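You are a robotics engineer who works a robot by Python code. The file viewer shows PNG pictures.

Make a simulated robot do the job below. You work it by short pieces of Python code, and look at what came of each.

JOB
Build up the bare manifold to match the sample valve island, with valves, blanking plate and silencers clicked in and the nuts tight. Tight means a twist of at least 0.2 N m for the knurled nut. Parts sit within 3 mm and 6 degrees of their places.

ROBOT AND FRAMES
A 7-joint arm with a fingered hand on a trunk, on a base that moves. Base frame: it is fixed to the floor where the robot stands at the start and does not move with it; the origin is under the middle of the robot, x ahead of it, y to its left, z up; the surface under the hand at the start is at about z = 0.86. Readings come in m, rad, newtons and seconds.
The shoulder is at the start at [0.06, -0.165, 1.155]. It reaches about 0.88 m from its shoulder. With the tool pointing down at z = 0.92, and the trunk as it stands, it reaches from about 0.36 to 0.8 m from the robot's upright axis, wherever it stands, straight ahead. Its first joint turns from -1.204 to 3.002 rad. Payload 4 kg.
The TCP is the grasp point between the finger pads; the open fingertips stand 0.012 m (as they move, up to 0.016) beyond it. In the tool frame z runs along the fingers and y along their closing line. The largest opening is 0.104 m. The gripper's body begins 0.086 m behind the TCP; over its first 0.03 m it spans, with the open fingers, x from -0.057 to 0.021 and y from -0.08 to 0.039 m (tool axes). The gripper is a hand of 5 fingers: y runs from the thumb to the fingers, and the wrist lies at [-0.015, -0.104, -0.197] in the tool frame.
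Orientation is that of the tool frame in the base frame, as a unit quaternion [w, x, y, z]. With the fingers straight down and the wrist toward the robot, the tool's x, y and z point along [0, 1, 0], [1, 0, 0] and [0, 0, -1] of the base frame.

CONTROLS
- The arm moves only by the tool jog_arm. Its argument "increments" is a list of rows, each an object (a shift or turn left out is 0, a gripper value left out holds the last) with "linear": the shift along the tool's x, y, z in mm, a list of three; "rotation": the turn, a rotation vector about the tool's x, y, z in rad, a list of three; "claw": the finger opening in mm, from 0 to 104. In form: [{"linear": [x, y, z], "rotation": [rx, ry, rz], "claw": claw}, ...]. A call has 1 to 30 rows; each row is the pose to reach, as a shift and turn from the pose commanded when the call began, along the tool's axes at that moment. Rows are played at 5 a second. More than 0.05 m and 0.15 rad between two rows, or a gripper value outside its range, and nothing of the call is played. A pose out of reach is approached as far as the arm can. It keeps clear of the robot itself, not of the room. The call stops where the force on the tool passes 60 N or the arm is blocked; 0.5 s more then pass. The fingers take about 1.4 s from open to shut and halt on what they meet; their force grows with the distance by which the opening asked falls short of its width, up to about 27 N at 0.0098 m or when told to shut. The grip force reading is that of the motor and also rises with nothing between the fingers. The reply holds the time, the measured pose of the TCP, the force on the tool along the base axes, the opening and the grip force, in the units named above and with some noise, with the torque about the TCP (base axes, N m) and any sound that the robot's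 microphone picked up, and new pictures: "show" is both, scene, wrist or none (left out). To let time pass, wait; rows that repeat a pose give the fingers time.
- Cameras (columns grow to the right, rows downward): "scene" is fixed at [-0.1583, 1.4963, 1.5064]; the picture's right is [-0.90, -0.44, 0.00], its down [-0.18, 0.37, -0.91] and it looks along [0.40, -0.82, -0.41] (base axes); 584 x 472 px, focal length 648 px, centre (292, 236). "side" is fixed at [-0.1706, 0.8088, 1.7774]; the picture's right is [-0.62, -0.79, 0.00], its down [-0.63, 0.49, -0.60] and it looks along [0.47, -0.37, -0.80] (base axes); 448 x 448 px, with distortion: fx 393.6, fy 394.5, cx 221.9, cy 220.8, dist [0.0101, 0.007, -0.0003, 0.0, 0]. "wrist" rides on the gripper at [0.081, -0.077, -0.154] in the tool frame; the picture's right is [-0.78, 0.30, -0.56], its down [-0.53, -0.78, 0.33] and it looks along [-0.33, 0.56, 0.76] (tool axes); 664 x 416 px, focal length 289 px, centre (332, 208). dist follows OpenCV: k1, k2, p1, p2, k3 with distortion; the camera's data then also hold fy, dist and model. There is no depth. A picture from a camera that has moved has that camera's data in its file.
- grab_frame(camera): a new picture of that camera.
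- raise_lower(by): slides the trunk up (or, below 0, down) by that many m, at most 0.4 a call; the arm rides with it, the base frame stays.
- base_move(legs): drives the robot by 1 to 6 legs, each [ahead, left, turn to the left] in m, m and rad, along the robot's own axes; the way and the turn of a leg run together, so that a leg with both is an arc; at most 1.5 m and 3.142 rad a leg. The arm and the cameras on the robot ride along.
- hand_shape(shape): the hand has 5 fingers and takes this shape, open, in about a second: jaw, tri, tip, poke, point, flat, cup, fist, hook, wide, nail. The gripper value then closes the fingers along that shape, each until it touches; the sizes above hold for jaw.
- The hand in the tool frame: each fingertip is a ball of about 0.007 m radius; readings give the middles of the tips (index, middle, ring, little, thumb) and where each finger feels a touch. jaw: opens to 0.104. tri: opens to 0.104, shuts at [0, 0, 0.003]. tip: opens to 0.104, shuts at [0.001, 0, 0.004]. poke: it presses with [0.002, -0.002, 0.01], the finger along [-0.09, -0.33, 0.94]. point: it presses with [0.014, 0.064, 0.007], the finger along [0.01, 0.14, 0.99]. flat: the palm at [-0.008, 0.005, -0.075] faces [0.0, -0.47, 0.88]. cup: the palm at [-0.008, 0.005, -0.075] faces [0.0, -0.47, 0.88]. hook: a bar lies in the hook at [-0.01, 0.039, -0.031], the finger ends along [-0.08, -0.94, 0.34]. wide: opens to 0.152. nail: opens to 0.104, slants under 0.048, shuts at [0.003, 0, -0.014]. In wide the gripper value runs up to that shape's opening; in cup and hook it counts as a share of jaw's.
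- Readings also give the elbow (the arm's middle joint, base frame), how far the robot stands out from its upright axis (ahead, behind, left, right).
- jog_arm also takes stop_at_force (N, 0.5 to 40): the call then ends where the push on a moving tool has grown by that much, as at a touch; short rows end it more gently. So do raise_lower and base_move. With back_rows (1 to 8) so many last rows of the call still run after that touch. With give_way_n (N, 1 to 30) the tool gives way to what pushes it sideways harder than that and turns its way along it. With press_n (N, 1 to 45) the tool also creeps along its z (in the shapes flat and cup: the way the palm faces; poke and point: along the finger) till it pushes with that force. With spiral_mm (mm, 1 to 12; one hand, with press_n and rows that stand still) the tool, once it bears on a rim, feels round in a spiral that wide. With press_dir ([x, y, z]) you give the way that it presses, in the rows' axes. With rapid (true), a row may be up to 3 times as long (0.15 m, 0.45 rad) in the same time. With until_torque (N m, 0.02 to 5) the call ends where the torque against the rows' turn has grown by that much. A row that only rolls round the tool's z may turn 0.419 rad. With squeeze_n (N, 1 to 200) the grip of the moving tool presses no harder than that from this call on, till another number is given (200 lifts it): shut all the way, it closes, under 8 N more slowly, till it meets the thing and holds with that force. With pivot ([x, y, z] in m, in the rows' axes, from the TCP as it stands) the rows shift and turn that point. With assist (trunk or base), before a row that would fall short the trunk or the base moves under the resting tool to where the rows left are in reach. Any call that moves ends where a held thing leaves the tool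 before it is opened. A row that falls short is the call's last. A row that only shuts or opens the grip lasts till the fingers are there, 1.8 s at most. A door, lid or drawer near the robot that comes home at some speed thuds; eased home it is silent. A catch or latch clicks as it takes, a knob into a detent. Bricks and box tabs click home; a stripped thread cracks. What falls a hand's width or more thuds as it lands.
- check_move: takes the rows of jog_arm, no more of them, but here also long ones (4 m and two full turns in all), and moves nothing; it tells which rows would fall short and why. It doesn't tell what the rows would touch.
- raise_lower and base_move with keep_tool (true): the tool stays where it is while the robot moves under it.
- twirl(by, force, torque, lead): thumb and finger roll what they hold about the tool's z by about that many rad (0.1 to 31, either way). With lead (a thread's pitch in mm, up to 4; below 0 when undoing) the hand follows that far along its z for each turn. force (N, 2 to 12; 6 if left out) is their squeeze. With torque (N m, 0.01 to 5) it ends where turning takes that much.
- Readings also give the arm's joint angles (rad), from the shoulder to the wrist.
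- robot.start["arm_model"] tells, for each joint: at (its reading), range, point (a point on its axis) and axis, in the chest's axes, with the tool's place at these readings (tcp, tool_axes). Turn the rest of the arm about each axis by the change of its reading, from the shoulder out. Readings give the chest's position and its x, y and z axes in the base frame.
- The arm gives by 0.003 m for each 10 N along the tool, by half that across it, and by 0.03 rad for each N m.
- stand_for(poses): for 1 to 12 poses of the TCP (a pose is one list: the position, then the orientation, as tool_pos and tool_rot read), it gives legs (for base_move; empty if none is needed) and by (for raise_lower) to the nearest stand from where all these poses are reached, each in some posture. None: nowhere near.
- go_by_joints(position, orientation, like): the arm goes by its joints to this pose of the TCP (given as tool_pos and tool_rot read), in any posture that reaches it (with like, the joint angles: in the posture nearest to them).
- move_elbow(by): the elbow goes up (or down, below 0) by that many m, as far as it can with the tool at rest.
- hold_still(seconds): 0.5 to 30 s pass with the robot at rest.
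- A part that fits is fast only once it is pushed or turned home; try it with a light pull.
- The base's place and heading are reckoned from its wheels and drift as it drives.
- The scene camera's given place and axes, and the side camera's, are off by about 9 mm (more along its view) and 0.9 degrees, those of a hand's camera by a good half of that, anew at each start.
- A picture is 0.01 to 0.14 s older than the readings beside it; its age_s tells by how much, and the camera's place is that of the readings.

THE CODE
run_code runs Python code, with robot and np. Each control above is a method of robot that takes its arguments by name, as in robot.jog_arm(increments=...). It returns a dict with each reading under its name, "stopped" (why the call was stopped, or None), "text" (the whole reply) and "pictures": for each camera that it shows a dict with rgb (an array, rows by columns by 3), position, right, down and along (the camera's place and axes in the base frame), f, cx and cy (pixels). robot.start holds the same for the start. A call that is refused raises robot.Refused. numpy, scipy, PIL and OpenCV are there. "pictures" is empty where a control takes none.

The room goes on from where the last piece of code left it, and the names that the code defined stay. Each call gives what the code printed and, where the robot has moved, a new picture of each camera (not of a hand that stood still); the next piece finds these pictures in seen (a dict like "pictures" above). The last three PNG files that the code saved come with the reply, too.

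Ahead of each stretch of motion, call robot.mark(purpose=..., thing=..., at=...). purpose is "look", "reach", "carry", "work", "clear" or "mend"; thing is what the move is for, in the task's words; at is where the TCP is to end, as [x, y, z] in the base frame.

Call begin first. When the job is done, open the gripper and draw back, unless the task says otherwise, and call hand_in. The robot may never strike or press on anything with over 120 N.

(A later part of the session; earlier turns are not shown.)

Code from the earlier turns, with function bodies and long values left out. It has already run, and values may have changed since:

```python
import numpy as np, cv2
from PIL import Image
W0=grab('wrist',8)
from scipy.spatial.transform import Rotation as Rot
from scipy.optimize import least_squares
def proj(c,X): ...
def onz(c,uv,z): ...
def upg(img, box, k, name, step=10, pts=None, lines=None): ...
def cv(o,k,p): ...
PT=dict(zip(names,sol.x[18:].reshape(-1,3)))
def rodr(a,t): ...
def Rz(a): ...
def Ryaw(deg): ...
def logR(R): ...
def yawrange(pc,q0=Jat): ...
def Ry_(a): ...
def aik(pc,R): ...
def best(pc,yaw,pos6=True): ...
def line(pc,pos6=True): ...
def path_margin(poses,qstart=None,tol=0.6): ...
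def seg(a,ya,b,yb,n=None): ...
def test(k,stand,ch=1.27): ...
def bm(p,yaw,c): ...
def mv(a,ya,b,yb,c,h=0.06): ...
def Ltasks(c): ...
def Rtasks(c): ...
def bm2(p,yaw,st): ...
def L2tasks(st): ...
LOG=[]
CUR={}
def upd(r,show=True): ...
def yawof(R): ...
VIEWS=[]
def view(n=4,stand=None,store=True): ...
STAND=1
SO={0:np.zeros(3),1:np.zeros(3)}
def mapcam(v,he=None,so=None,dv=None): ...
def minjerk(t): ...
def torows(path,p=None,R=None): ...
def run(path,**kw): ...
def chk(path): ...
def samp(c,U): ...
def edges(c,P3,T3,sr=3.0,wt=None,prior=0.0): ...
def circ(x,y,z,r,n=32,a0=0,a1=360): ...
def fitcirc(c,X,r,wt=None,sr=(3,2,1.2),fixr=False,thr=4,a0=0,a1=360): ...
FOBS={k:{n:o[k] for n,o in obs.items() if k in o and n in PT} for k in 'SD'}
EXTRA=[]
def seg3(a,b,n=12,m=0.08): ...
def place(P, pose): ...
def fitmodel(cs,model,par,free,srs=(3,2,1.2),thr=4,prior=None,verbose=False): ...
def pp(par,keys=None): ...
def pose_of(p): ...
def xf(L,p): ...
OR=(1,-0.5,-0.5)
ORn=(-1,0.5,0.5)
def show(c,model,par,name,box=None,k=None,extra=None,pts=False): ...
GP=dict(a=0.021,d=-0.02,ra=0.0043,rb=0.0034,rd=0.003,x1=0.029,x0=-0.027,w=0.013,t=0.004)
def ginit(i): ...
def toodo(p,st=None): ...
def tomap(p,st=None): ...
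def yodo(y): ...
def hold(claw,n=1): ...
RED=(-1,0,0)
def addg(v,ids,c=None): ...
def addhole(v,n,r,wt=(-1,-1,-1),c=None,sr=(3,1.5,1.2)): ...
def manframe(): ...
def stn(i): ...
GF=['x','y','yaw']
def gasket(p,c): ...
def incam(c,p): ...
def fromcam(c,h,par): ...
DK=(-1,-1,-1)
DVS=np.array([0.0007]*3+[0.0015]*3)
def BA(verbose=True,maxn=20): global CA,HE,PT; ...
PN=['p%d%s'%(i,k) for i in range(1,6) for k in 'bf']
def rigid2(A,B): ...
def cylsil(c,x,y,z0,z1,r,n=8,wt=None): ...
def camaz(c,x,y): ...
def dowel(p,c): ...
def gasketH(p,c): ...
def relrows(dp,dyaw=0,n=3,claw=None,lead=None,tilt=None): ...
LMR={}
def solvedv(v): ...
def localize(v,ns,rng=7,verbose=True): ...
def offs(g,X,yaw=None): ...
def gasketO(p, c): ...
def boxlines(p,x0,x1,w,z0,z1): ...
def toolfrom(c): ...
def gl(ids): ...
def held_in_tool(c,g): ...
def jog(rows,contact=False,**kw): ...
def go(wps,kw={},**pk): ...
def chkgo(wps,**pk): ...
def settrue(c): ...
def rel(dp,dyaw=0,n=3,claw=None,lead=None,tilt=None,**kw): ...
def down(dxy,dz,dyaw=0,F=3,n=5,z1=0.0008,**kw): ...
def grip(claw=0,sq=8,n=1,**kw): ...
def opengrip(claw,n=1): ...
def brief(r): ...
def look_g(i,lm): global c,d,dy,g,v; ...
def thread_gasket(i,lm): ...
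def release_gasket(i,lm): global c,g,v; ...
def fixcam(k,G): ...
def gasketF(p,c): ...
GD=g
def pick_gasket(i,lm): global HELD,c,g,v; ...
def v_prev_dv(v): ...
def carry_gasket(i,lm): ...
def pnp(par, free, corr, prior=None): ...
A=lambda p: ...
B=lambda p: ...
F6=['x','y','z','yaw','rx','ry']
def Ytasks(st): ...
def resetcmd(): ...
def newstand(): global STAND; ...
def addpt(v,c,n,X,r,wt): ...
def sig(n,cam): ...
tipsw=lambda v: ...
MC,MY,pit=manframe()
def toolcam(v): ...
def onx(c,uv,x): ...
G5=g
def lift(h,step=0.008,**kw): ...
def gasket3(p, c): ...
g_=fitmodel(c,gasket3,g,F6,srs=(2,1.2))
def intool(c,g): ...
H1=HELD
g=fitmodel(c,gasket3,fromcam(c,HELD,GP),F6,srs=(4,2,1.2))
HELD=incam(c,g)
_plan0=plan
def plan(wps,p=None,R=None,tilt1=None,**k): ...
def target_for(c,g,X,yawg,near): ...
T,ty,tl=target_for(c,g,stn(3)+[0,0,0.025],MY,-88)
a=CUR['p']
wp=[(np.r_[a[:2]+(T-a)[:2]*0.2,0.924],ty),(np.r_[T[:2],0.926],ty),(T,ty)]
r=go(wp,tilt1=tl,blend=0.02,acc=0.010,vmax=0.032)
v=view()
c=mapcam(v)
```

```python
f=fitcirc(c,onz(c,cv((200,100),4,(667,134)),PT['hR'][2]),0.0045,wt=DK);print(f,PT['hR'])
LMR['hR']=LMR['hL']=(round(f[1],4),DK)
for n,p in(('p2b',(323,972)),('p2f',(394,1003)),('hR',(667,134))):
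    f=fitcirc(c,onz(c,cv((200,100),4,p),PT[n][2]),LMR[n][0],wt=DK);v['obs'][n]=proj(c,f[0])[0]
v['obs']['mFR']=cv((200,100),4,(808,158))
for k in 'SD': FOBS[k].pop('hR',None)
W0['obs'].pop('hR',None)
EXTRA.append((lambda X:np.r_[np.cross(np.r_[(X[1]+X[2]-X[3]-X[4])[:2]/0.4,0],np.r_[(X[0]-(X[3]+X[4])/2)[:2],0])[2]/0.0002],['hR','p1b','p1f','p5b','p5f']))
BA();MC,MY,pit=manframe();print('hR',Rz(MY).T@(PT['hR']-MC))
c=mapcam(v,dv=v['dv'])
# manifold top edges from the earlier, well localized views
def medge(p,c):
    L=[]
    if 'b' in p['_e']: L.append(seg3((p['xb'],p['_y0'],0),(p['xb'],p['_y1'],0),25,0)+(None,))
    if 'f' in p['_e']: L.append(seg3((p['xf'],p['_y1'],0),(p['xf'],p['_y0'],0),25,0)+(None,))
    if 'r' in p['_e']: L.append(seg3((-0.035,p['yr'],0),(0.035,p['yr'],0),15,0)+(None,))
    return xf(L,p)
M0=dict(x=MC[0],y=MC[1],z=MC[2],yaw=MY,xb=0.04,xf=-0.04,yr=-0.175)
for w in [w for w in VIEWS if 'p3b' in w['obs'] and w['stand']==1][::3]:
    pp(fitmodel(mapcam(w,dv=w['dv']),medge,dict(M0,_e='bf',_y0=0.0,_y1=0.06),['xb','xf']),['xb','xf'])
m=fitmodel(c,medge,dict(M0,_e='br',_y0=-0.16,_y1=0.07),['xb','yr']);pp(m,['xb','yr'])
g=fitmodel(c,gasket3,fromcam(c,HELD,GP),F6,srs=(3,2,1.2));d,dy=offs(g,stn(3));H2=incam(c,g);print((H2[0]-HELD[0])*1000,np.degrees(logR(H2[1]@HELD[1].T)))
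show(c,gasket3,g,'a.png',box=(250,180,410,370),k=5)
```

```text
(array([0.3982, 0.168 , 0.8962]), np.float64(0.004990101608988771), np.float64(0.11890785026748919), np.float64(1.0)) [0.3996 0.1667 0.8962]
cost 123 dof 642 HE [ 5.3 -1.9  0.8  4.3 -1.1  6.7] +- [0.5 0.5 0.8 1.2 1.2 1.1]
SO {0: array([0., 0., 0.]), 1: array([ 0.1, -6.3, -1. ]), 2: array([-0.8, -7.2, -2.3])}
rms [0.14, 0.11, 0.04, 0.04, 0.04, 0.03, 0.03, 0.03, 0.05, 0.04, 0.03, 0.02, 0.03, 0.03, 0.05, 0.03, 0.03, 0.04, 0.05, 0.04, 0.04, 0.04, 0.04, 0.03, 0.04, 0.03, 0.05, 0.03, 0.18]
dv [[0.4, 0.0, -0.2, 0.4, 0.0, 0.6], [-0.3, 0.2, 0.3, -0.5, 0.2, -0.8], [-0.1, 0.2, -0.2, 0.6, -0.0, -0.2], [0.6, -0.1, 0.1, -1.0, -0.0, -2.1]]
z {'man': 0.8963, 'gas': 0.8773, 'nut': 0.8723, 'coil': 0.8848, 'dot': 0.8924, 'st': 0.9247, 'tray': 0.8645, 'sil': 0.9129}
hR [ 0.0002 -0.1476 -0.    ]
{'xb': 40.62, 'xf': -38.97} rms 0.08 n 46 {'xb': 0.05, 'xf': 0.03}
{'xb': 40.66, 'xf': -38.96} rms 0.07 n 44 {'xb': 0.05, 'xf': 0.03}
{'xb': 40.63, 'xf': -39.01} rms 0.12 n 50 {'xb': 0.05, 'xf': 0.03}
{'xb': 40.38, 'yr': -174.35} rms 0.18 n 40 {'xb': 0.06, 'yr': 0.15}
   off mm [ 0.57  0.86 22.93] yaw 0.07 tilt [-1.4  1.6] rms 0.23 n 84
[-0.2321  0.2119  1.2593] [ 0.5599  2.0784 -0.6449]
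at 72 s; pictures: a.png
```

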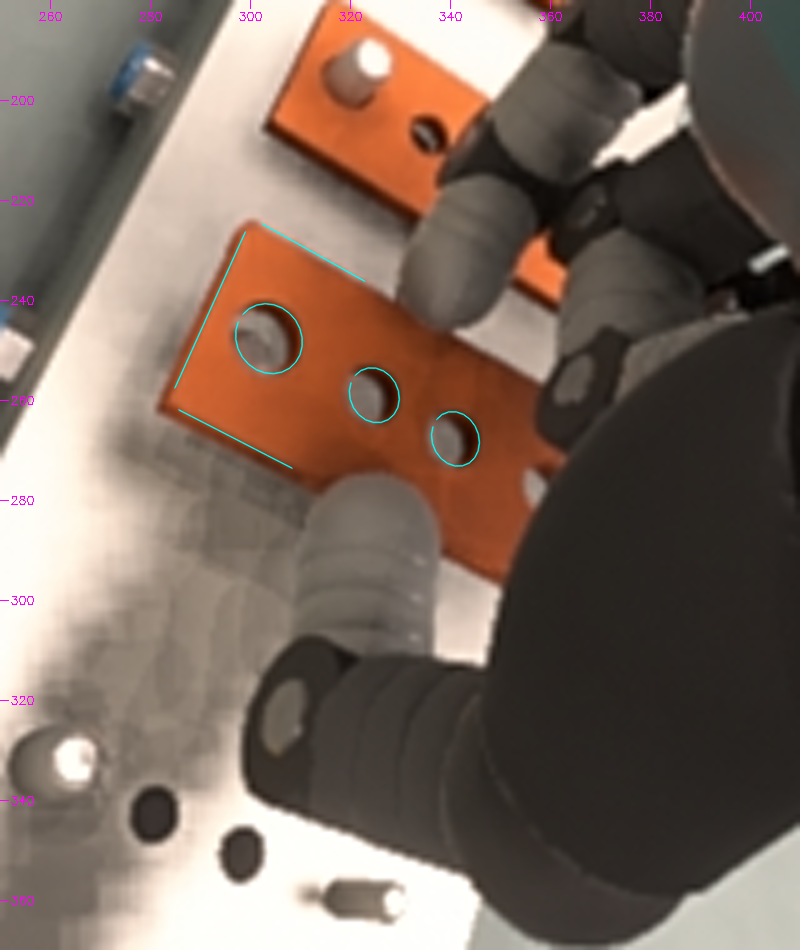

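```python
EXTRA.pop();BA(False);MC,MY,pit=manframe();print('hR',Rz(MY).T@(PT['hR']-MC))
def mpt(x,y,z=0): return MC+Rz(MY)@[x,y,z]
def medges(spec):
    L=[]
    for k,a,b in spec:
        if k=='b': L.append(seg3(mpt(0.0406,a),mpt(0.0406,b),25,0))
        if k=='f': L.append(seg3(mpt(-0.039,b),mpt(-0.039,a),25,0))
        if k=='r': L.append(seg3(mpt(a,-0.1746),mpt(b,-0.1746),12,0))
        if k=='l': L.append(seg3(mpt(b,0.1746),mpt(a,0.1746),12,0))
    return L
def loc2(v,ns,spec=(),rng=7):
    c=localize(v,ns,rng=rng,verbose=False)
    if spec:
        X=np.array([PT[n] for n in v['obs']]);U=np.array(list(v['obs'].values()));L=medges(spec)
        P3=np.concatenate([l[0] for l in L]);T3=np.concatenate([l[1] for l in L])
        for sr in(2.5,1.5):
            e,n,st=edges(c,P3,T3,sr);ok=st>6
            def f(d):
                cc=mapcam(v,dv=d);return np.r_[d/DVS/1.5,((proj(cc,X)-U)/0.15).ravel(),((proj(cc,P3)-e)*n).sum(1)[ok]/0.6]
            so=least_squares(f,v['dv'],x_scale=1e-3,loss='cauchy',f_scale=2);v['dv']=so.x;c=mapcam(v,dv=so.x)
        print('   edges n',ok.sum(),'med %.2f'%(np.median(np.abs(so.fun[6+2*len(X):]))*0.6),end=' ')
    print('loc',list(v['obs']),'rms %.2f'%np.sqrt(np.mean((proj(c,[PT[n] for n in v['obs']])-np.array(list(v['obs'].values())))**2)),'dv',np.round(v['dv']*1000,1))
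    return c
def gasket3c(p,c):
    return [(P,T,(ORn if w==RED else OR)) for P,T,w in gasket3(p,c)]
def look_n(i,lm,spec,new=True):
    global v,c,g,d,dy
    if new: v=view()
    c=loc2(v,lm,spec);g0=fromcam(c,HELD,GP);g=fitmodel(c,gasket3c,g0,GF);print('   slip',np.round([(g[k]-g0[k])*1000 for k in 'xy'],2),round(np.degrees(g['yaw']-g0['yaw']),2));d,dy=offs(g,stn(i))
LM3=['p2b','p2f','p1b','p1f','hR'];SP3=[('b',-0.16,0.07),('r',-0.03,0.035)]
look_n(3,LM3,SP3,new=False)
```

```text
hR [ 0.0014 -0.1473 -0.    ]
   edges n 37 med 0.11 loc ['p2b', 'p2f', 'hR'] rms 0.10 dv [ 0.3 -0.1  0.1 -2.1 -0.1 -0.6]
   slip [0.61 0.42] 0.86
   off mm [ 1.6   1.77 24.09] yaw 1.14 tilt [-0.  -0.2] rms 0.27 n 94
at 72 s; pictures: none, as the robot has not moved
```

```python
w=VIEWS[-2];cw=mapcam(w,dv=w['dv']);g0=fromcam(cw,HELD,GP);g1=fitmodel(cw,gasket3c,g0,GF);print('chroma bias on dark',np.round([(g1[k]-g0[k])*1000 for k in 'xy'],2),np.degrees(g1['yaw']-g0['yaw']))
def look_n(i,lm,spec,new=True):
    global v,c,g,d,dy
    if new: v=view()
    c=loc2(v,lm,spec);g0=fromcam(c,HELD,GP);g=fitmodel(c,gasket3c,g0,GF);g2=fitmodel(c,gasket3,g0,GF)
    print('   slip chroma',np.round([(g[k]-g0[k])*1000 for k in 'xy'],2),round(np.degrees(g['yaw']-g0['yaw']),2),'red',np.round([(g2[k]-g0[k])*1000 for k in 'xy'],2),round(np.degrees(g2['yaw']-g0['yaw']),2))
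    if abs(g['x']-g0['x'])<0.001 and abs(g['y']-g0['y'])<0.001:
        for k in GF: g[k]=(g[k]+g2[k]+2*g0[k])/4
    d,dy=offs(g,stn(i))
look_n(3,LM3,SP3,new=False)
rel([-d[0]*0.85,-d[1]*0.85,0.0195-d[2]],-dy*0.7,n=3,lead=2);look_n(3,LM3,SP3)
def dowelpts(i): return [circ(*(stn(i)+Rz(MY)@[0.021,0,0.013]),0.0028,20,0,359)[0],circ(*(stn(i)+Rz(MY)@[-0.02,0,0.013]),0.0014,20,0,359)[0]]
show(c,gasket3,g,'a.png',box=(270,210,380,310),k=9,extra=dowelpts(3))
```

```text
chroma bias on dark [0.34 0.05] -0.008698713358200764
   edges n 37 med 0.11 loc ['p2b', 'p2f', 'hR'] rms 0.10 dv [ 0.3 -0.1  0.1 -2.1 -0.1 -0.6]
   slip chroma [0.61 0.42] 0.86 red [0.25 0.12] 0.67
   off mm [ 1.2   1.48 24.09] yaw 0.66 tilt [-0.  -0.2] rms 0.27 n 94
t73.2 p [0.3931 0.3213 0.9061] yaw -87.7 tilt [4.57 0.44] F [0.0, -1.2, -0.1] T [0.0, 0.0, -0.04] w 0.0201 g 4.8 q [ 1.85  1.03 -2.15  1.4  -2.01  1.41 -1.13]  {'touch': [[0.0006, 0.0128, -0.0093], None, None, None, [0.0008, -0.013, -0.0081]], 'turn': [1.222, -1.396]}
   asked [-1.  -1.3 -4.6] moved [-0.8 -1.2 -3. ]
   edges n 37 med 0.12 loc ['p2b', 'p2f', 'hR'] rms 0.10 dv [-0.6 -0.8 -0.7 -1.3 -0.3 -0.6]
   slip chroma [1.06 0.88] -2.89 red [0.8  0.57] -2.34
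   off mm [ 1.04  0.94 20.35] yaw -3.13 tilt [ 0.2 -0.2] rms 0.23 n 89
at 73 s; pictures: scene, wrist, side, a.png
```

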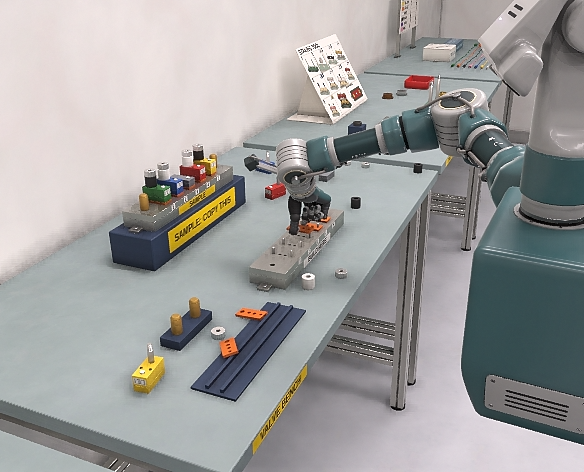

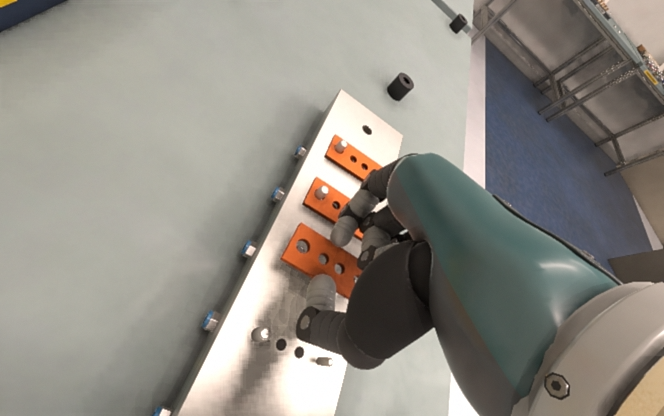

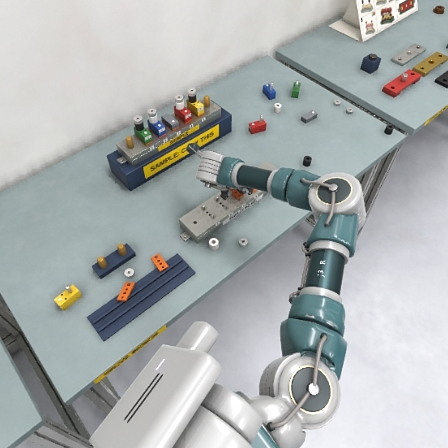

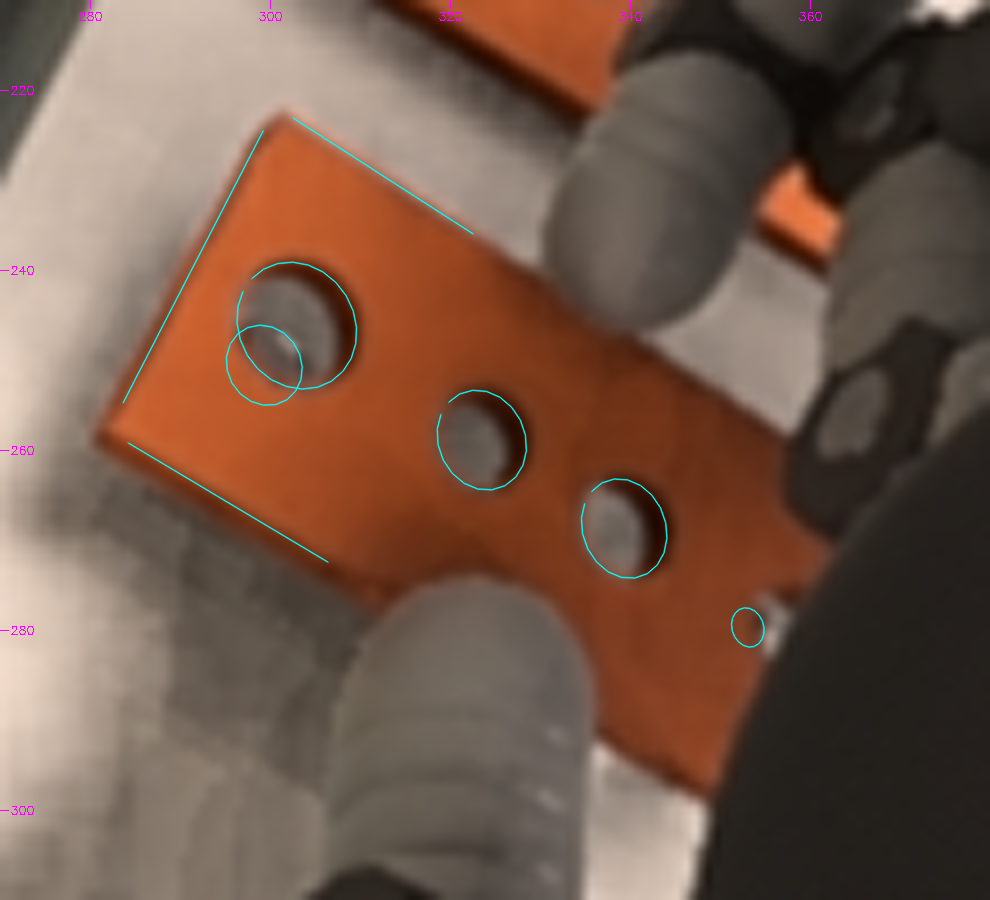

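```python
print(LOG[-2]['fingertips'],LOG[-1]['fingertips'])
for w in (VIEWS[-4],VIEWS[-3],VIEWS[-2],VIEWS[-1]):
    tcw=toolcam(w);F=np.diag([1,-1,-1.]);tcw['position']=F@tcw['position'];tcw['R']=F@tcw['R']   # tool frame, flipped so that z is up
    g0=fromcam(tcw,HELD,GP)
    for mod in(gasket3,gasket3c):
        g1=fitmodel(tcw,mod,g0,F6,srs=(3,2,1.2,1.2));pp(g1,F6)
ims=[upg(w['rgb'],(275,205,385,315),6,None) for w in VIEWS[-3:]];Image.fromarray(np.hstack(ims)).save('a.png')
```

```text
[[0.0031, 0.0171, -0.0137], [-0.0088, -0.0033, -0.0575], [-0.0251, -0.007, -0.0643], [-0.0375, -0.0057, -0.0688], [0.0018, -0.0196, -0.0147]] [[0.0031, 0.0169, -0.0136], [-0.0088, -0.0033, -0.0575], [-0.0253, -0.0053, -0.0637], [-0.0381, -0.0061, -0.0704], [0.0038, -0.0203, -0.0134]]
{'x': 0.52, 'y': 0.7, 'z': 11.53, 'yaw': -0.15, 'rx': -0.71, 'ry': 4.23} rms 0.12 n 98 {'x': 0.27, 'y': 0.28, 'z': 0.55, 'yaw': 0.29, 'rx': 0.68, 'ry': 0.65}
{'x': 2.31, 'y': 2.09, 'z': 14.49, 'yaw': 0.67, 'rx': 2.41, 'ry': 2.27} rms 0.33 n 81 {'x': 0.37, 'y': 0.39, 'z': 0.75, 'yaw': 0.53, 'rx': 0.91, 'ry': 0.98}
{'x': 0.53, 'y': 0.75, 'z': 11.57, 'yaw': -0.25, 'rx': -0.33, 'ry': 4.43} rms 0.16 n 92 {'x': 0.34, 'y': 0.35, 'z': 0.69, 'yaw': 0.34, 'rx': 0.81, 'ry': 0.76}
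{'x': 2.89, 'y': 2.77, 'z': 15.48, 'yaw': -0.29, 'rx': 3.52, 'ry': 3.16} rms 0.17 n 68 {'x': 0.32, 'y': 0.36, 'z': 0.68, 'yaw': 0.52, 'rx': 0.91, 'ry': 0.87}
{'x': 0.19, 'y': 0.29, 'z': 10.44, 'yaw': -0.19, 'rx': -1.54, 'ry': 6.21} rms 0.24 n 84 {'x': 0.33, 'y': 0.35, 'z': 0.68, 'yaw': 0.33, 'rx': 0.95, 'ry': 0.9}
{'x': 0.89, 'y': 0.92, 'z': 11.13, 'yaw': 0.14, 'rx': -2.93, 'ry': 6.97} rms 0.29 n 98 {'x': 0.25, 'y': 0.29, 'z': 0.54, 'yaw': 0.37, 'rx': 1.05, 'ry': 0.8}
{'x': 0.44, 'y': 0.44, 'z': 9.71, 'yaw': -3.7, 'rx': -4.88, 'ry': 6.48} rms 0.23 n 83 {'x': 0.34, 'y': 0.37, 'z': 0.71, 'yaw': 0.4, 'rx': 1.19, 'ry': 1.04}
{'x': 1.23, 'y': 1.23, 'z': 10.79, 'yaw': -4.13, 'rx': -0.97, 'ry': 6.43} rms 0.20 n 89 {'x': 0.28, 'y': 0.31, 'z': 0.59, 'yaw': 0.41, 'rx': 0.87, 'ry': 0.83}
at 73 s; pictures: a.png
```

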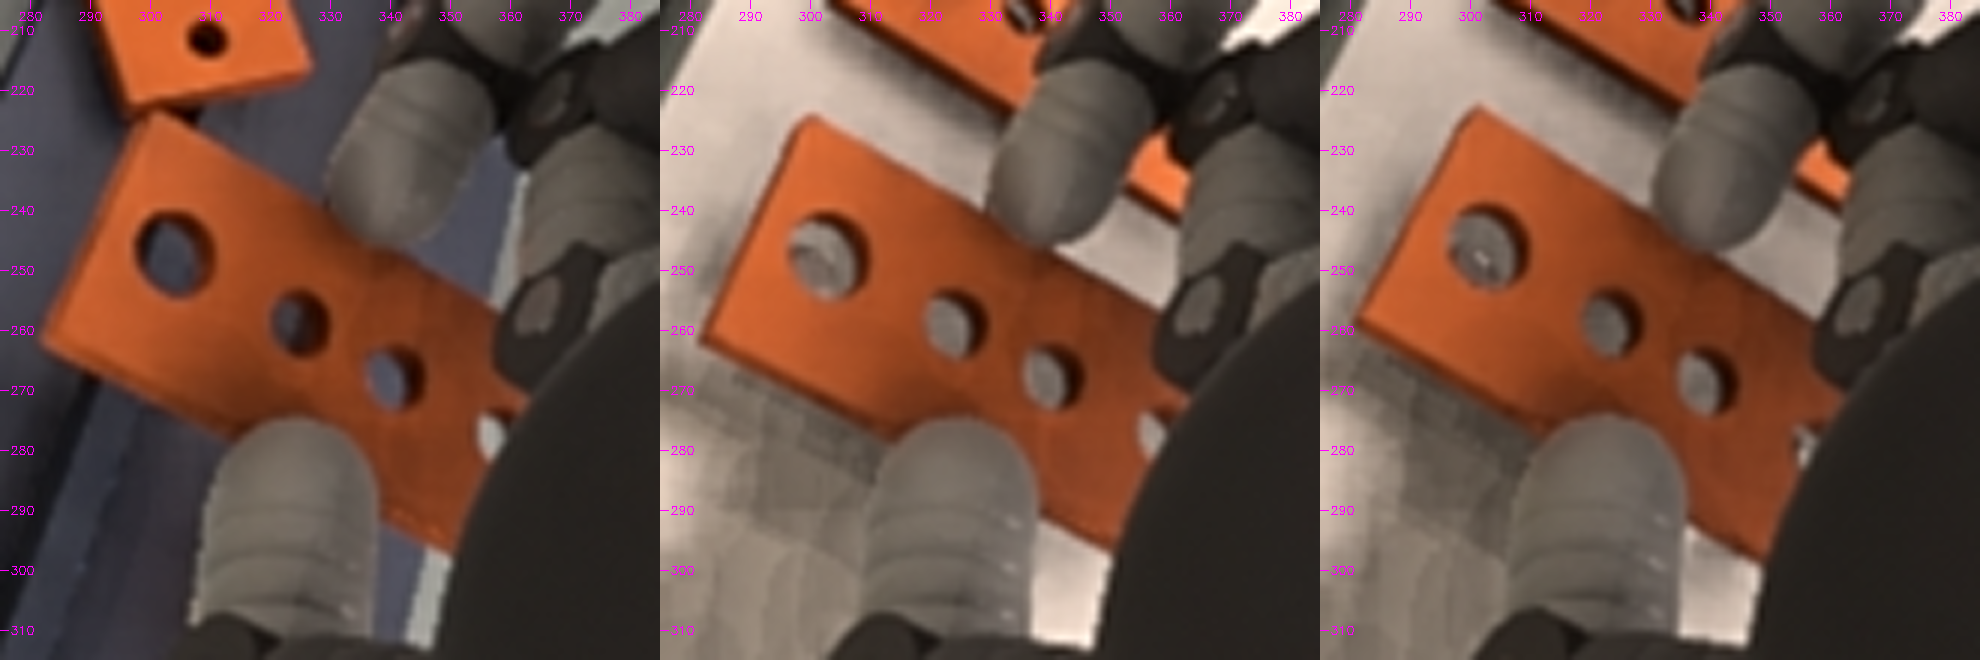

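```python
def flipcam(w):
    t=toolcam(w);F=np.diag([1,-1,-1.]);t['position']=F@t['position'];t['R']=F@t['R'];return t
HELD=incam(flipcam(v),dict(x=0.0008,y=0.0009,z=0.011,yaw=np.radians(-3.8),rx=np.radians(-1.5),ry=np.radians(4.7)))
look_n(3,LM3,SP3,new=False)
rel([-d[0]*0.8,-d[1]*0.8,0.0192-d[2]],-dy,n=2,lead=2);look_n(3,LM3,SP3)
show(c,gasket3,g,'a.png',box=(270,210,380,310),k=9,extra=dowelpts(3))
```

```text
edges n 37 med 0.12 loc ['p2b', 'p2f', 'hR'] rms 0.10 dv [-0.6 -0.8 -0.7 -1.3 -0.3 -0.6]
   slip chroma [0.56 0.43] 0.7 red [0.29 0.15] 1.0
   off mm [ 0.48  0.35 19.75] yaw -3.43 tilt [-0.8  0.1] rms 0.25 n 89
t73.9 p [0.3934 0.3218 0.9038] yaw -84.4 tilt [4.54 0.91] F [0.0, -0.4, 0.3] T [0.01, 0.01, 0.0] w 0.0201 g 5.1 q [ 1.86  1.04 -2.15  1.42 -2.03  1.38 -1.18]  {'touch': [[-0.0003, 0.0123, -0.0091], None, None, None, [0.0006, -0.0137, -0.0076]], 'turn': [1.396, -1.396]}
   asked [-0.4 -0.3 -0.6] moved [ 0.3  0.5 -2.3]
   edges n 37 med 0.12 loc ['p2b', 'p2f', 'hR'] rms 0.08 dv [-1.1 -0.4  0.1 -3.  -0.2 -0.8]
   slip chroma [0.54 0.49] 0.87 red [0.22 0.23] 0.84
   off mm [ 0.03  0.29 18.61] yaw -0.11 tilt [-0.7  0.2] rms 0.24 n 89
at 74 s; pictures: scene, wrist, side, a.png
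```

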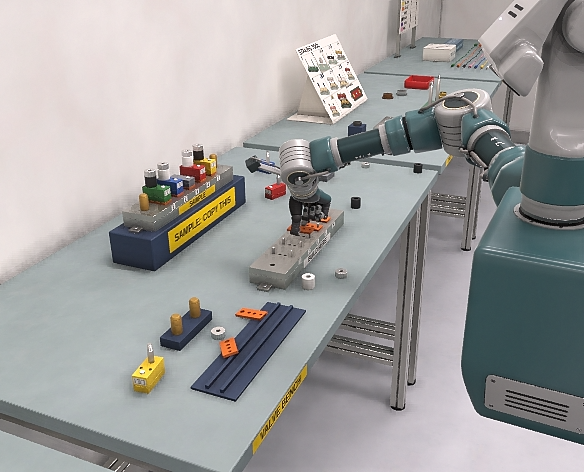

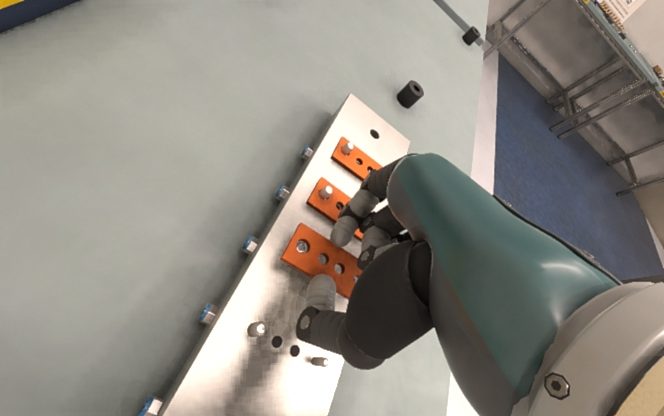

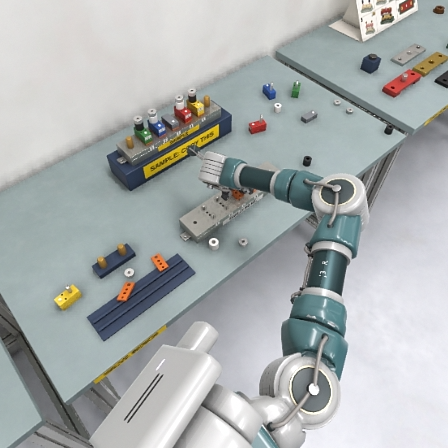

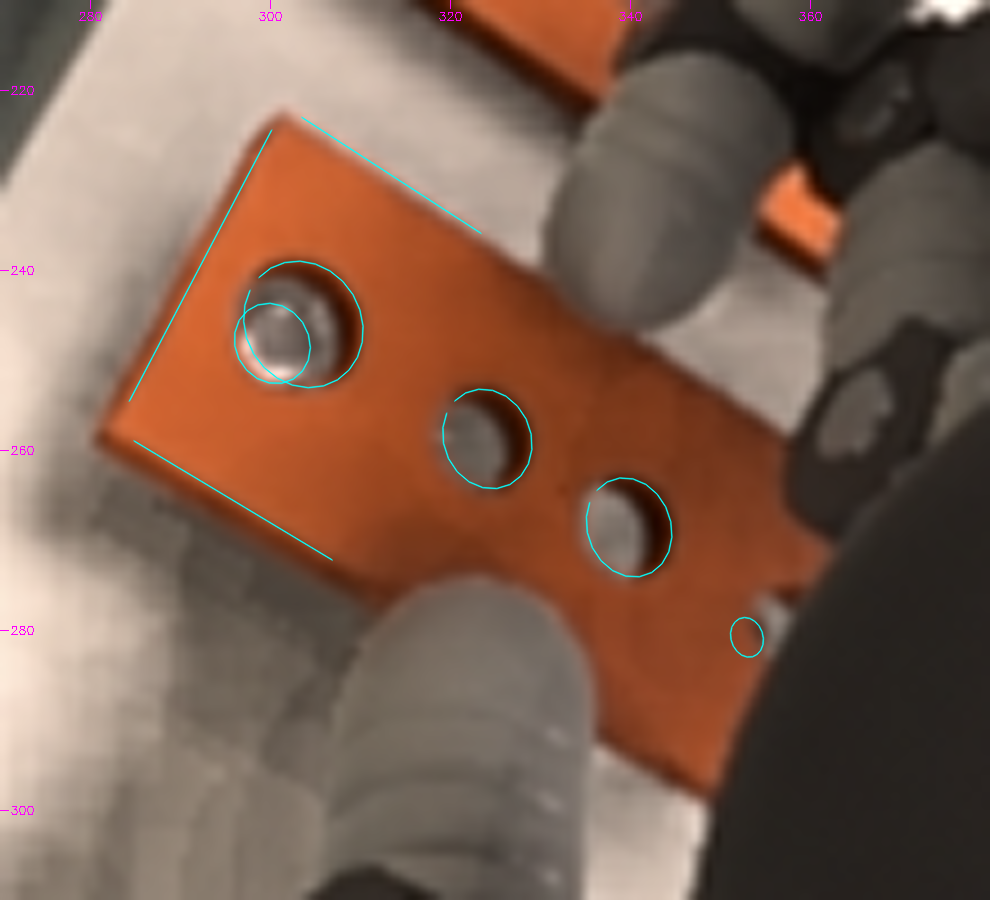

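```python
r=down([-0.0002,-0.0004],0.017,0,F=2.5,n=7);look_n(3,LM3,SP3)
show(c,gasket3,g,'a.png',box=(270,210,380,310),k=9,extra=dowelpts(3))
```

```text
t76.1 p [0.3917 0.3205 0.8915] yaw -84.4 tilt [4.43 0.91] F [1.1, 2.2, 0.5] T [0.01, 0.01, -0.02] w 0.0198 g 5.2 q [ 1.83  1.04 -2.15  1.42 -2.04  1.36 -1.16] STOP:stopped in row 8: the force on the tool changed by as much as was asked; the commanded pose now lies on the row's line, as far along as the tool got {'touch': [[-0.0004, 0.0124, -0.0093], None, None, None, [-0.0003, -0.0144, -0.0078]], 'turn': [1.222, -1.396]}
   asked [ -0.2  -0.4 -17. ] moved [ -1.7  -1.3 -12.3]
   edges n 37 med 0.09 loc ['p2b', 'p2f', 'hR'] rms 0.10 dv [-0.  -0.8 -0.3 -0.3 -0.1 -0.1]
   slip chroma [0.2  0.53] 1.46 red [-0.01  0.56] 1.06
   off mm [-0.79 -0.64  5.19] yaw 0.05 tilt [-0.8  0.3] rms 0.37 n 90
at 76 s; pictures: scene, wrist, side, a.png
```

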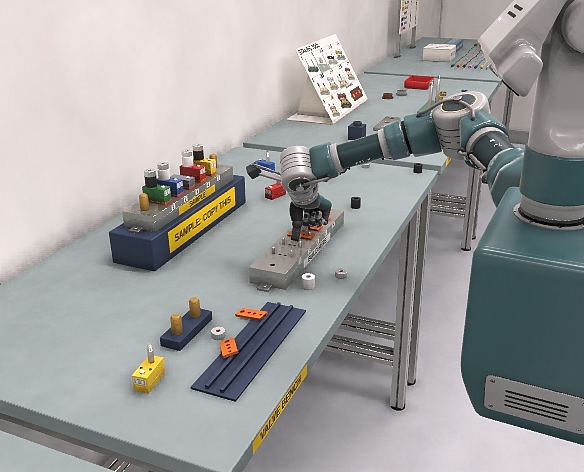

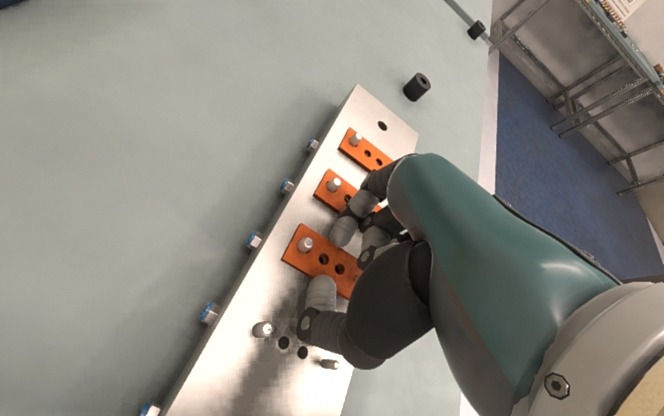

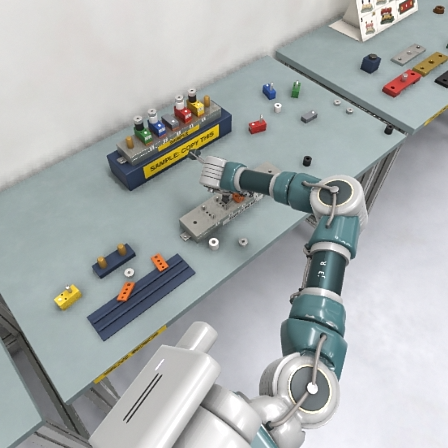

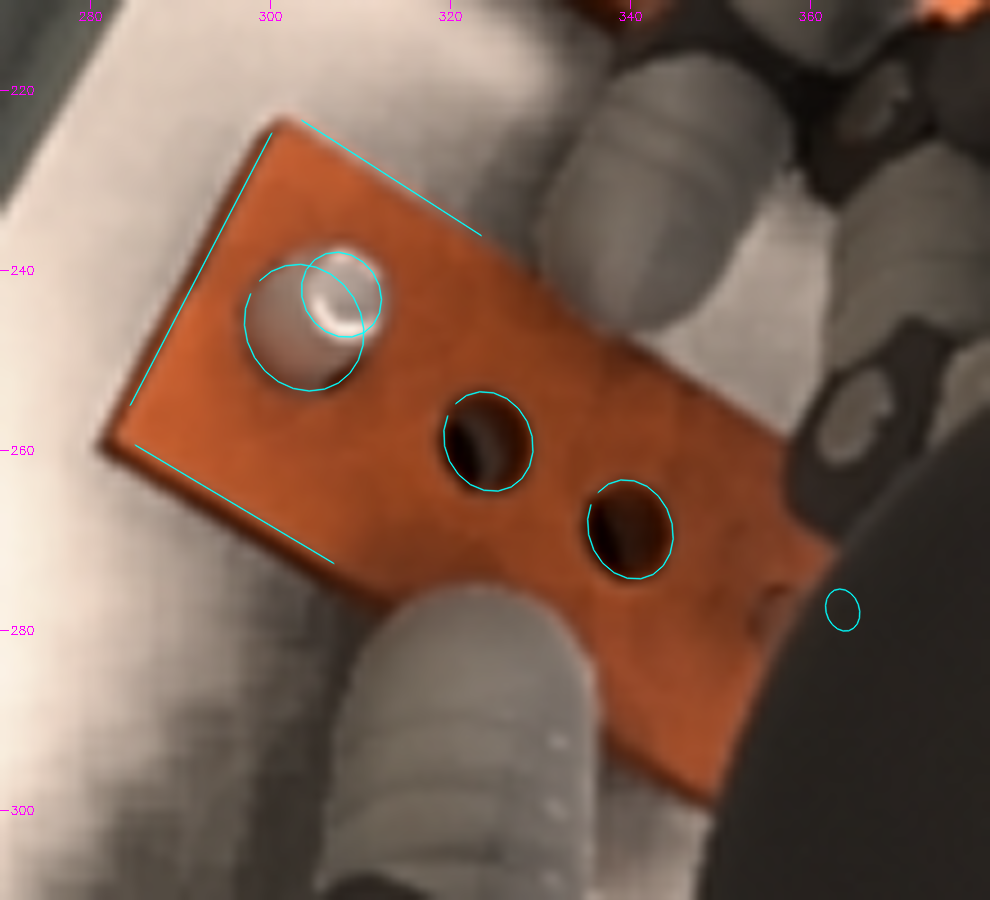

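```python
robot.mark(purpose='clear',thing='gasket',at=[float(x) for x in CUR['p']+[0,0,0.03]])
opengrip(37);v=view();c=loc2(v,LM3,SP3);settrue(c)
X=stn(3);show(c,gasket,dict(GP,x=X[0],y=X[1],z=X[2]+0.004,yaw=MY),'b.png',extra=boxlines(dict(x=X[0],y=X[1],z=X[2],yaw=MY),-0.027,0.029,0.013,0,0.004),k=5)
GD['z']+=0.0008
MID=np.array([0.0025,-0.001,0])
def nail_target(G,lx,topz,tilt=(0,0,0),near=-90):
    X=place(np.array([[lx,0,0]]),pose_of(G))[0][0];ty=yodo(np.degrees(G['yaw'])-90)
    R=Rot.from_rotvec(tilt).as_matrix()@Ryaw(ty);return toodo(X)-R@(MID+[0,0,topz]),ty
T,ty=nail_target(GD,0.0025,-0.0135);print(T,ty)
robot.mark(purpose='mend',thing='fallen gasket',at=[float(x) for x in T])
a=CUR['p']
r=go([(np.r_[a[:2],0.925],yawof(CUR['R']),38),(np.r_[T[:2],0.915],ty,38),(T+[0,0,0.016],ty,38)],blend=0.02)
v=view();c=localize(v,['cwA','hL','nA'],rng=5)
g=fitmodel(c,gasket3,GD,GF,srs=(4,2,1.2));pp(g,F6);pp(GD,F6)
show(c,gasket3,g,'a.png',box=(220,150,410,370),k=4)
```

```text
t77.6 p [0.3915 0.3201 0.8917] yaw -84.4 tilt [4.43 0.79] F [-0.6, 0.0, 0.7] T [-0.01, -0.03, 0.0] w 0.0372 g 0.0 q [ 1.83  1.04 -2.15  1.42 -2.04  1.36 -1.16]  {'mean force': [0.35, 0.55, 0.3], 'touch': [[0.0003, 0.0343, -0.0099], None, None, None, None], 'turn': [1.222, -1.396]}
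   edges n 37 med 0.10 loc ['p2b', 'hR'] rms 0.12 dv [-0.4  1.3  0.5 -1.6 -0.3  0.3]
   true-reading [-0.7 -0.3 -1. ] true-cmd [-0.8 -0.5 -0.9] [ 0.23 -0.07 -0.02]
[0.3562 0.6096 0.8554] -94.61381424973993
t80.6 p [0.3577 0.6096 0.8734] yaw -94.6 tilt [0.24 0.33] F [0.1, 0.2, -0.3] T [0.0, 0.0, 0.0] w 0.0372 g 0.0 q [ 1.72  0.55 -2.03  1.61 -1.74  1.76 -0.46]  {'turn': [3.84, -2.094]}
   err mm [1.5 0.  2. ]
loc ['cwA', 'hL', 'nA'] rms 0.10 dv [-0.2 -0.7 -1.   0.4  0.3 -1.1]
{'x': 356.75, 'y': 604.38, 'z': 869.28, 'yaw': -4.73, 'rx': -0.95, 'ry': 7.92} rms 0.21 n 98 {'x': 0.04, 'y': 0.06, 'yaw': 0.18}
{'x': 356.03, 'y': 603.52, 'z': 869.28, 'yaw': -4.66, 'rx': -0.95, 'ry': 7.92} rms 0.20 n 142 {'x': 0.17, 'y': 0.05, 'z': 0.43, 'yaw': 0.14, 'rx': 0.78, 'ry': 0.26}
at 81 s; pictures: scene, wrist, side, b.png, a.png
```

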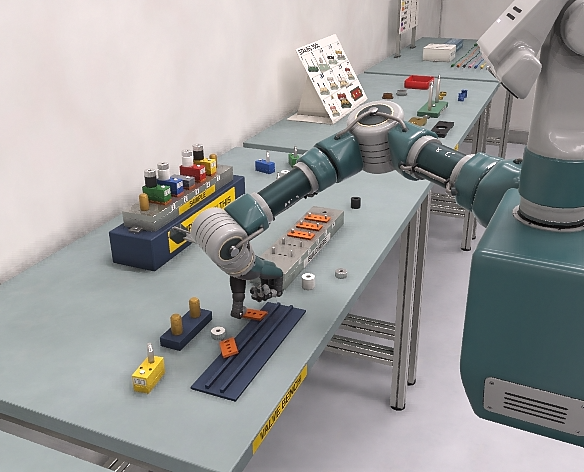

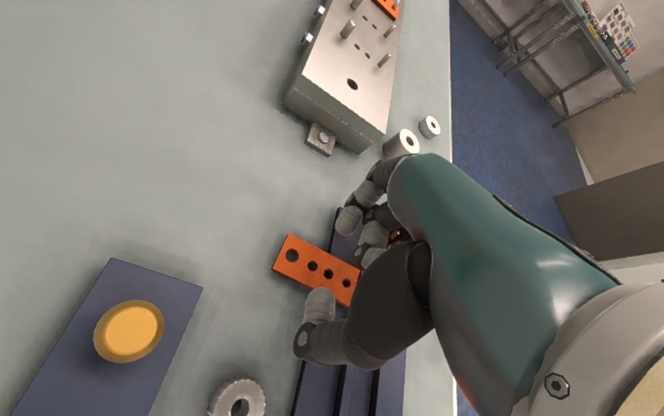

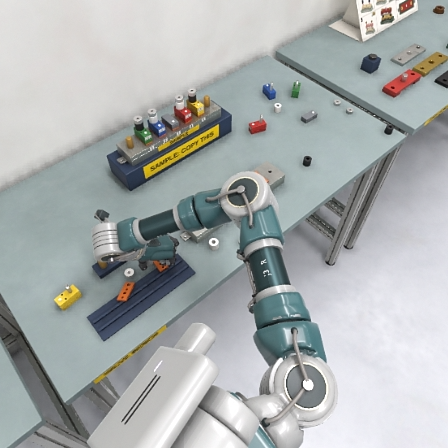

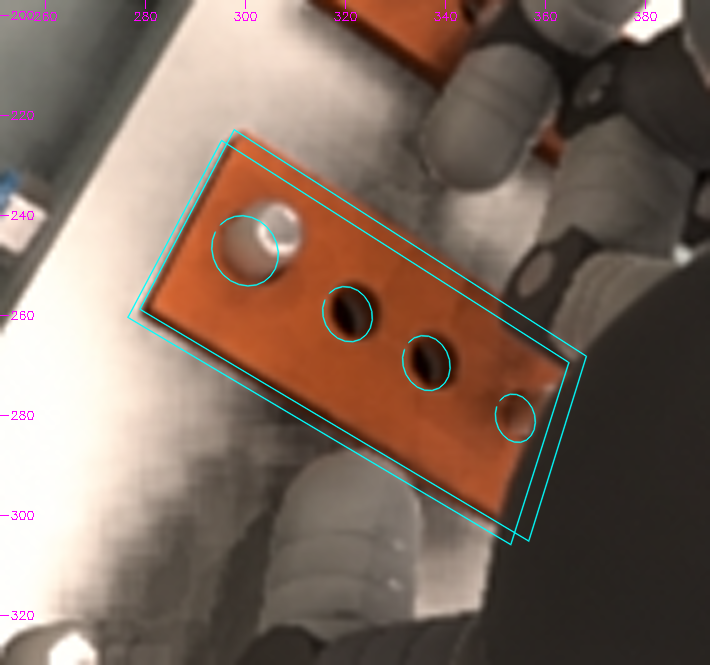

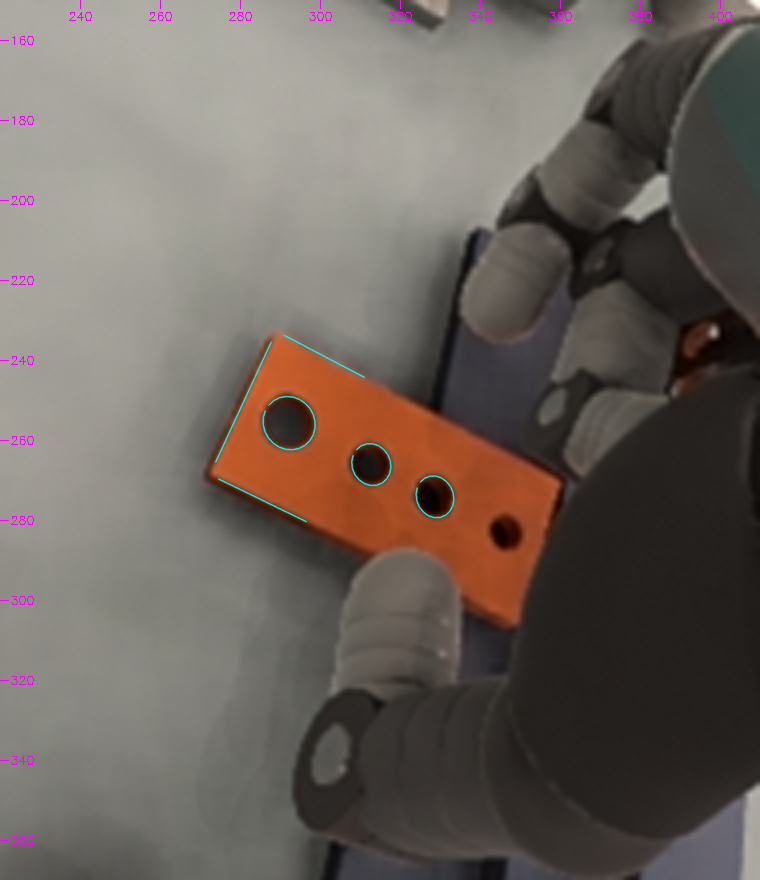

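```python
VD1=[w for w in VIEWS if list(w['obs'])==['nB','cwA']][0]
g=fitmodel([c,mapcam(VD1,dv=VD1['dv'])],gasketF,g,F6,srs=(2,1.2));pp(g,F6);GD=g
for k,x in zip('abcd',(0.021,0.006,-0.006,-0.02)):
    X=place(np.array([[x,0,0]]),pose_of(GD))[0][0];PT['d'+k]=X;LMR['d'+k]=LMR['g1'+k]
settrue(c)
T,ty=nail_target(GD,0.0025,-0.0135);dd=T-CUR['p'];print(dd)
r=down(dd[:2],-dd[2],0,F=2.5,n=4,z1=0.003)
v=view();c=localize(v,['da','db','dc','cwA','hL','nA'],rng=4);settrue(c)
print(held_in_tool(c,GD),r['fingertips'])
upg(v['rgb'],(250,180,410,370),5,'a.png',step=20)
```

```text
{'x': 356.92, 'y': 604.52, 'z': 869.55, 'yaw': -4.69, 'rx': -0.52, 'ry': 7.65} rms 0.22 n 277 {'x': 0.03, 'y': 0.03, 'z': 0.05, 'yaw': 0.1, 'rx': 0.4, 'ry': 0.14}
   true-reading [-1.1 -0.5 -1.4] true-cmd [-0.  -0.5 -0.1] [ 0.08 -0.12  0.04]
[ 0.0005  0.0015 -0.0162]
t82.5 p [0.3585 0.6108 0.857 ] yaw -94.5 tilt [0.24 0.33] F [0.4, -0.8, 0.1] T [-0.02, 0.02, 0.0] w 0.0372 g 0.1 q [ 1.69  0.53 -2.04  1.59 -1.76  1.74 -0.45] STOP:stopped in row 5: the force on the tool changed by as much as was asked; the commanded pose now lies on the row's line, as far along as the tool got {'turn': [3.84, -2.094]}
   asked [  0.5   1.5 -16.2] moved [  1.9   1.7 -15. ]
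loc ['dc', 'cwA', 'hL', 'nA'] rms 0.08 dv [-0.1 -1.6 -0.6 -2.5 -0.4 -0.7]
   true-reading [-0.9  1.  -0.3] true-cmd [-0.9  1.  -0.3] [ 0.11 -0.11  0.14]
(array([-0.0004,  0.0003, -0.0129]), np.float64(89.82996463910092)) [[0.0015, 0.0263, -0.0142], [-0.0095, -0.0034, -0.049], [-0.0244, -0.0065, -0.055], [-0.0358, -0.0087, -0.0623], [0.0017, -0.0265, -0.0145]]
at 83 s; pictures: scene, wrist, side, a.png
```

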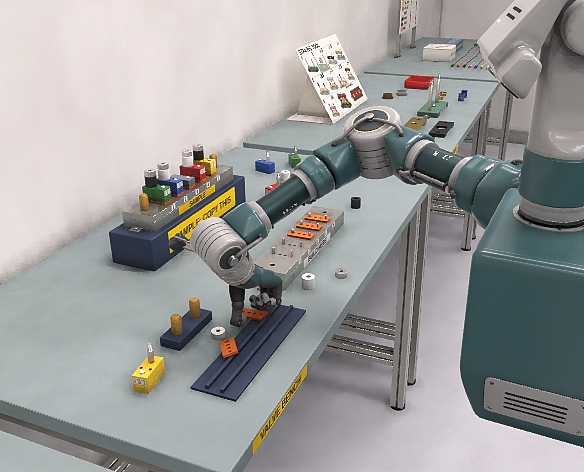

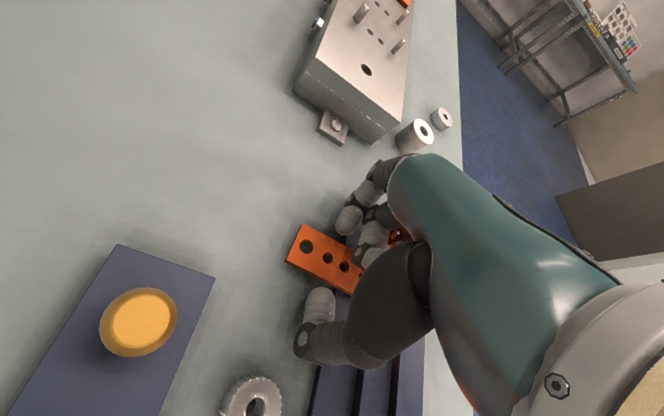

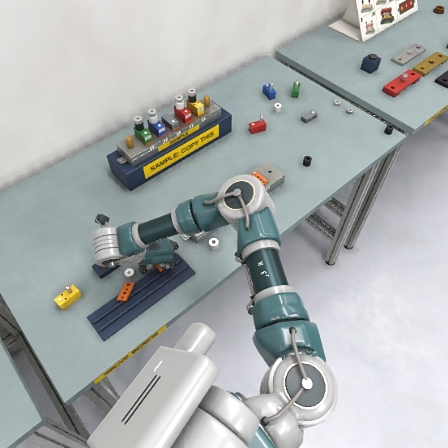

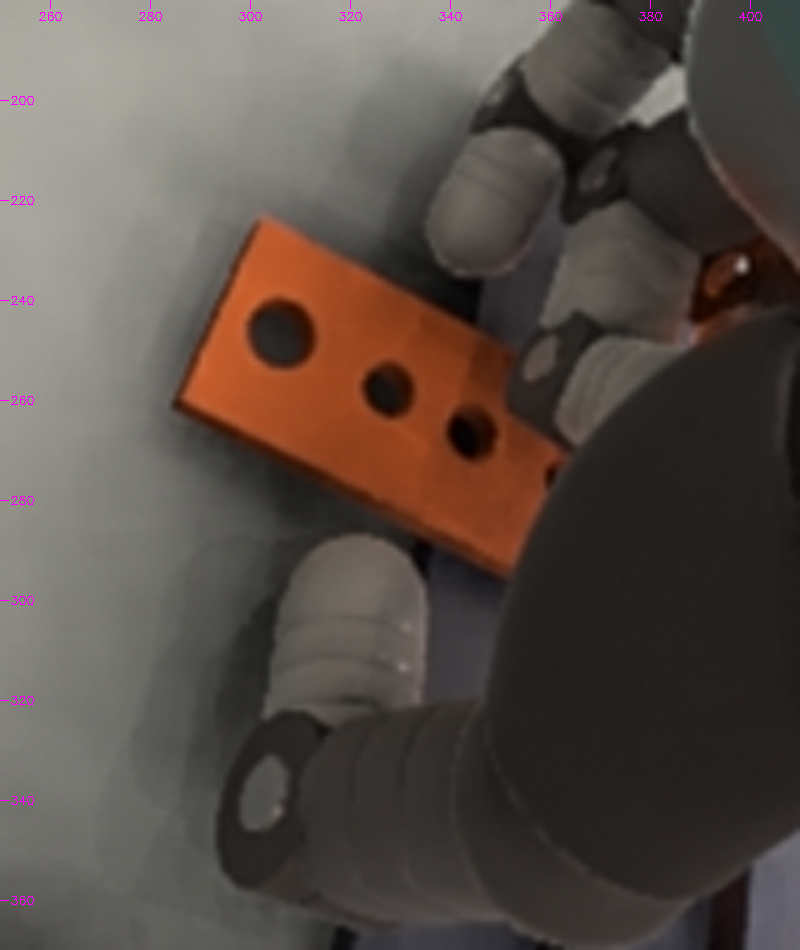

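```python
r=grip(0,5,n=2)
v=view();c=mapcam(v,dv=v_prev_dv(v));g=fitmodel(c,gasket3,GD,GF,srs=(4,2,1.2));pp(g,F6);HELD=incam(c,g);im1=show(c,gasket3,g,None,box=(260,200,390,330),k=5)
if 0.018<r['width']<0.027:
    r=lift(0.016);print(r['fingertips'])
    v=view();c=localize(v,['cwA','hL','nA','p1b','p1f'],rng=4);settrue(c)
    g=fitmodel(c,gasket3,fromcam(c,HELD,GP),F6,srs=(4,2,1.2));pp(g,F6);print(held_in_tool(c,g))
    Image.fromarray(np.hstack([im1,show(c,gasket3,g,None,box=(260,200,390,330),k=5)])).save('a.png')
```

```text
t84.2 p [0.3582 0.6112 0.8574] yaw -94.5 tilt [0.24 0.33] F [0.5, 0.3, 2.2] T [0.05, 0.02, 0.03] w 0.0201 g 4.9 q [ 1.69  0.53 -2.04  1.59 -1.76  1.74 -0.45]  {'mean force': [0.03, -0.06, 0.45], 'touch': [[-0.0001, 0.0121, -0.0089], None, None, None, [-0.0002, -0.0141, -0.0087]], 'turn': [3.84, -2.094]}
   tips [[0.0024, 0.0176, -0.013], [-0.0087, -0.0038, -0.0534], [-0.0239, -0.0075, -0.0612], [-0.0358, -0.0078, -0.0672], [0.0031, -0.0192, -0.0148]]
{'x': 357.88, 'y': 605.84, 'z': 869.55, 'yaw': -4.82, 'rx': -0.52, 'ry': 7.65} rms 0.15 n 98 {'x': 0.04, 'y': 0.05, 'yaw': 0.17}
t85.2 p [0.3572 0.6111 0.8723] yaw -94.6 tilt [0.24 0.33] F [-0.3, 0.8, 0.8] T [0.01, -0.01, -0.02] w 0.0196 g 5.2 q [ 1.72  0.55 -2.03  1.61 -1.75  1.76 -0.46]  {'touch': [[0.0003, 0.0118, -0.009], None, None, None, [0.0008, -0.014, -0.0086]], 'turn': [3.84, -2.094]}
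[[0.0024, 0.0176, -0.013], [-0.0087, -0.0026, -0.0567], [-0.0256, -0.0052, -0.064], [-0.0373, -0.0065, -0.0691], [0.0027, -0.0202, -0.0138]]
loc ['cwA', 'hL', 'nA', 'p1b', 'p1f'] rms 0.19 dv [ 0.3 -0.   0.1  1.2  2.4  2.6]
   true-reading [-0.9  0.5  0.3] true-cmd [-1.5  0.3 -0.2] [ 0.3  -0.02  0.2 ]
{'x': 356.12, 'y': 605.26, 'z': 883.87, 'yaw': -5.15, 'rx': -3.58, 'ry': 9.52} rms 0.12 n 98 {'x': 0.27, 'y': 0.24, 'z': 0.51, 'yaw': 0.32, 'rx': 0.87, 'ry': 0.88}
(array([-0.    , -0.0008, -0.0113]), np.float64(89.30803884766424))
at 85 s; pictures: scene, wrist, side, a.png
```

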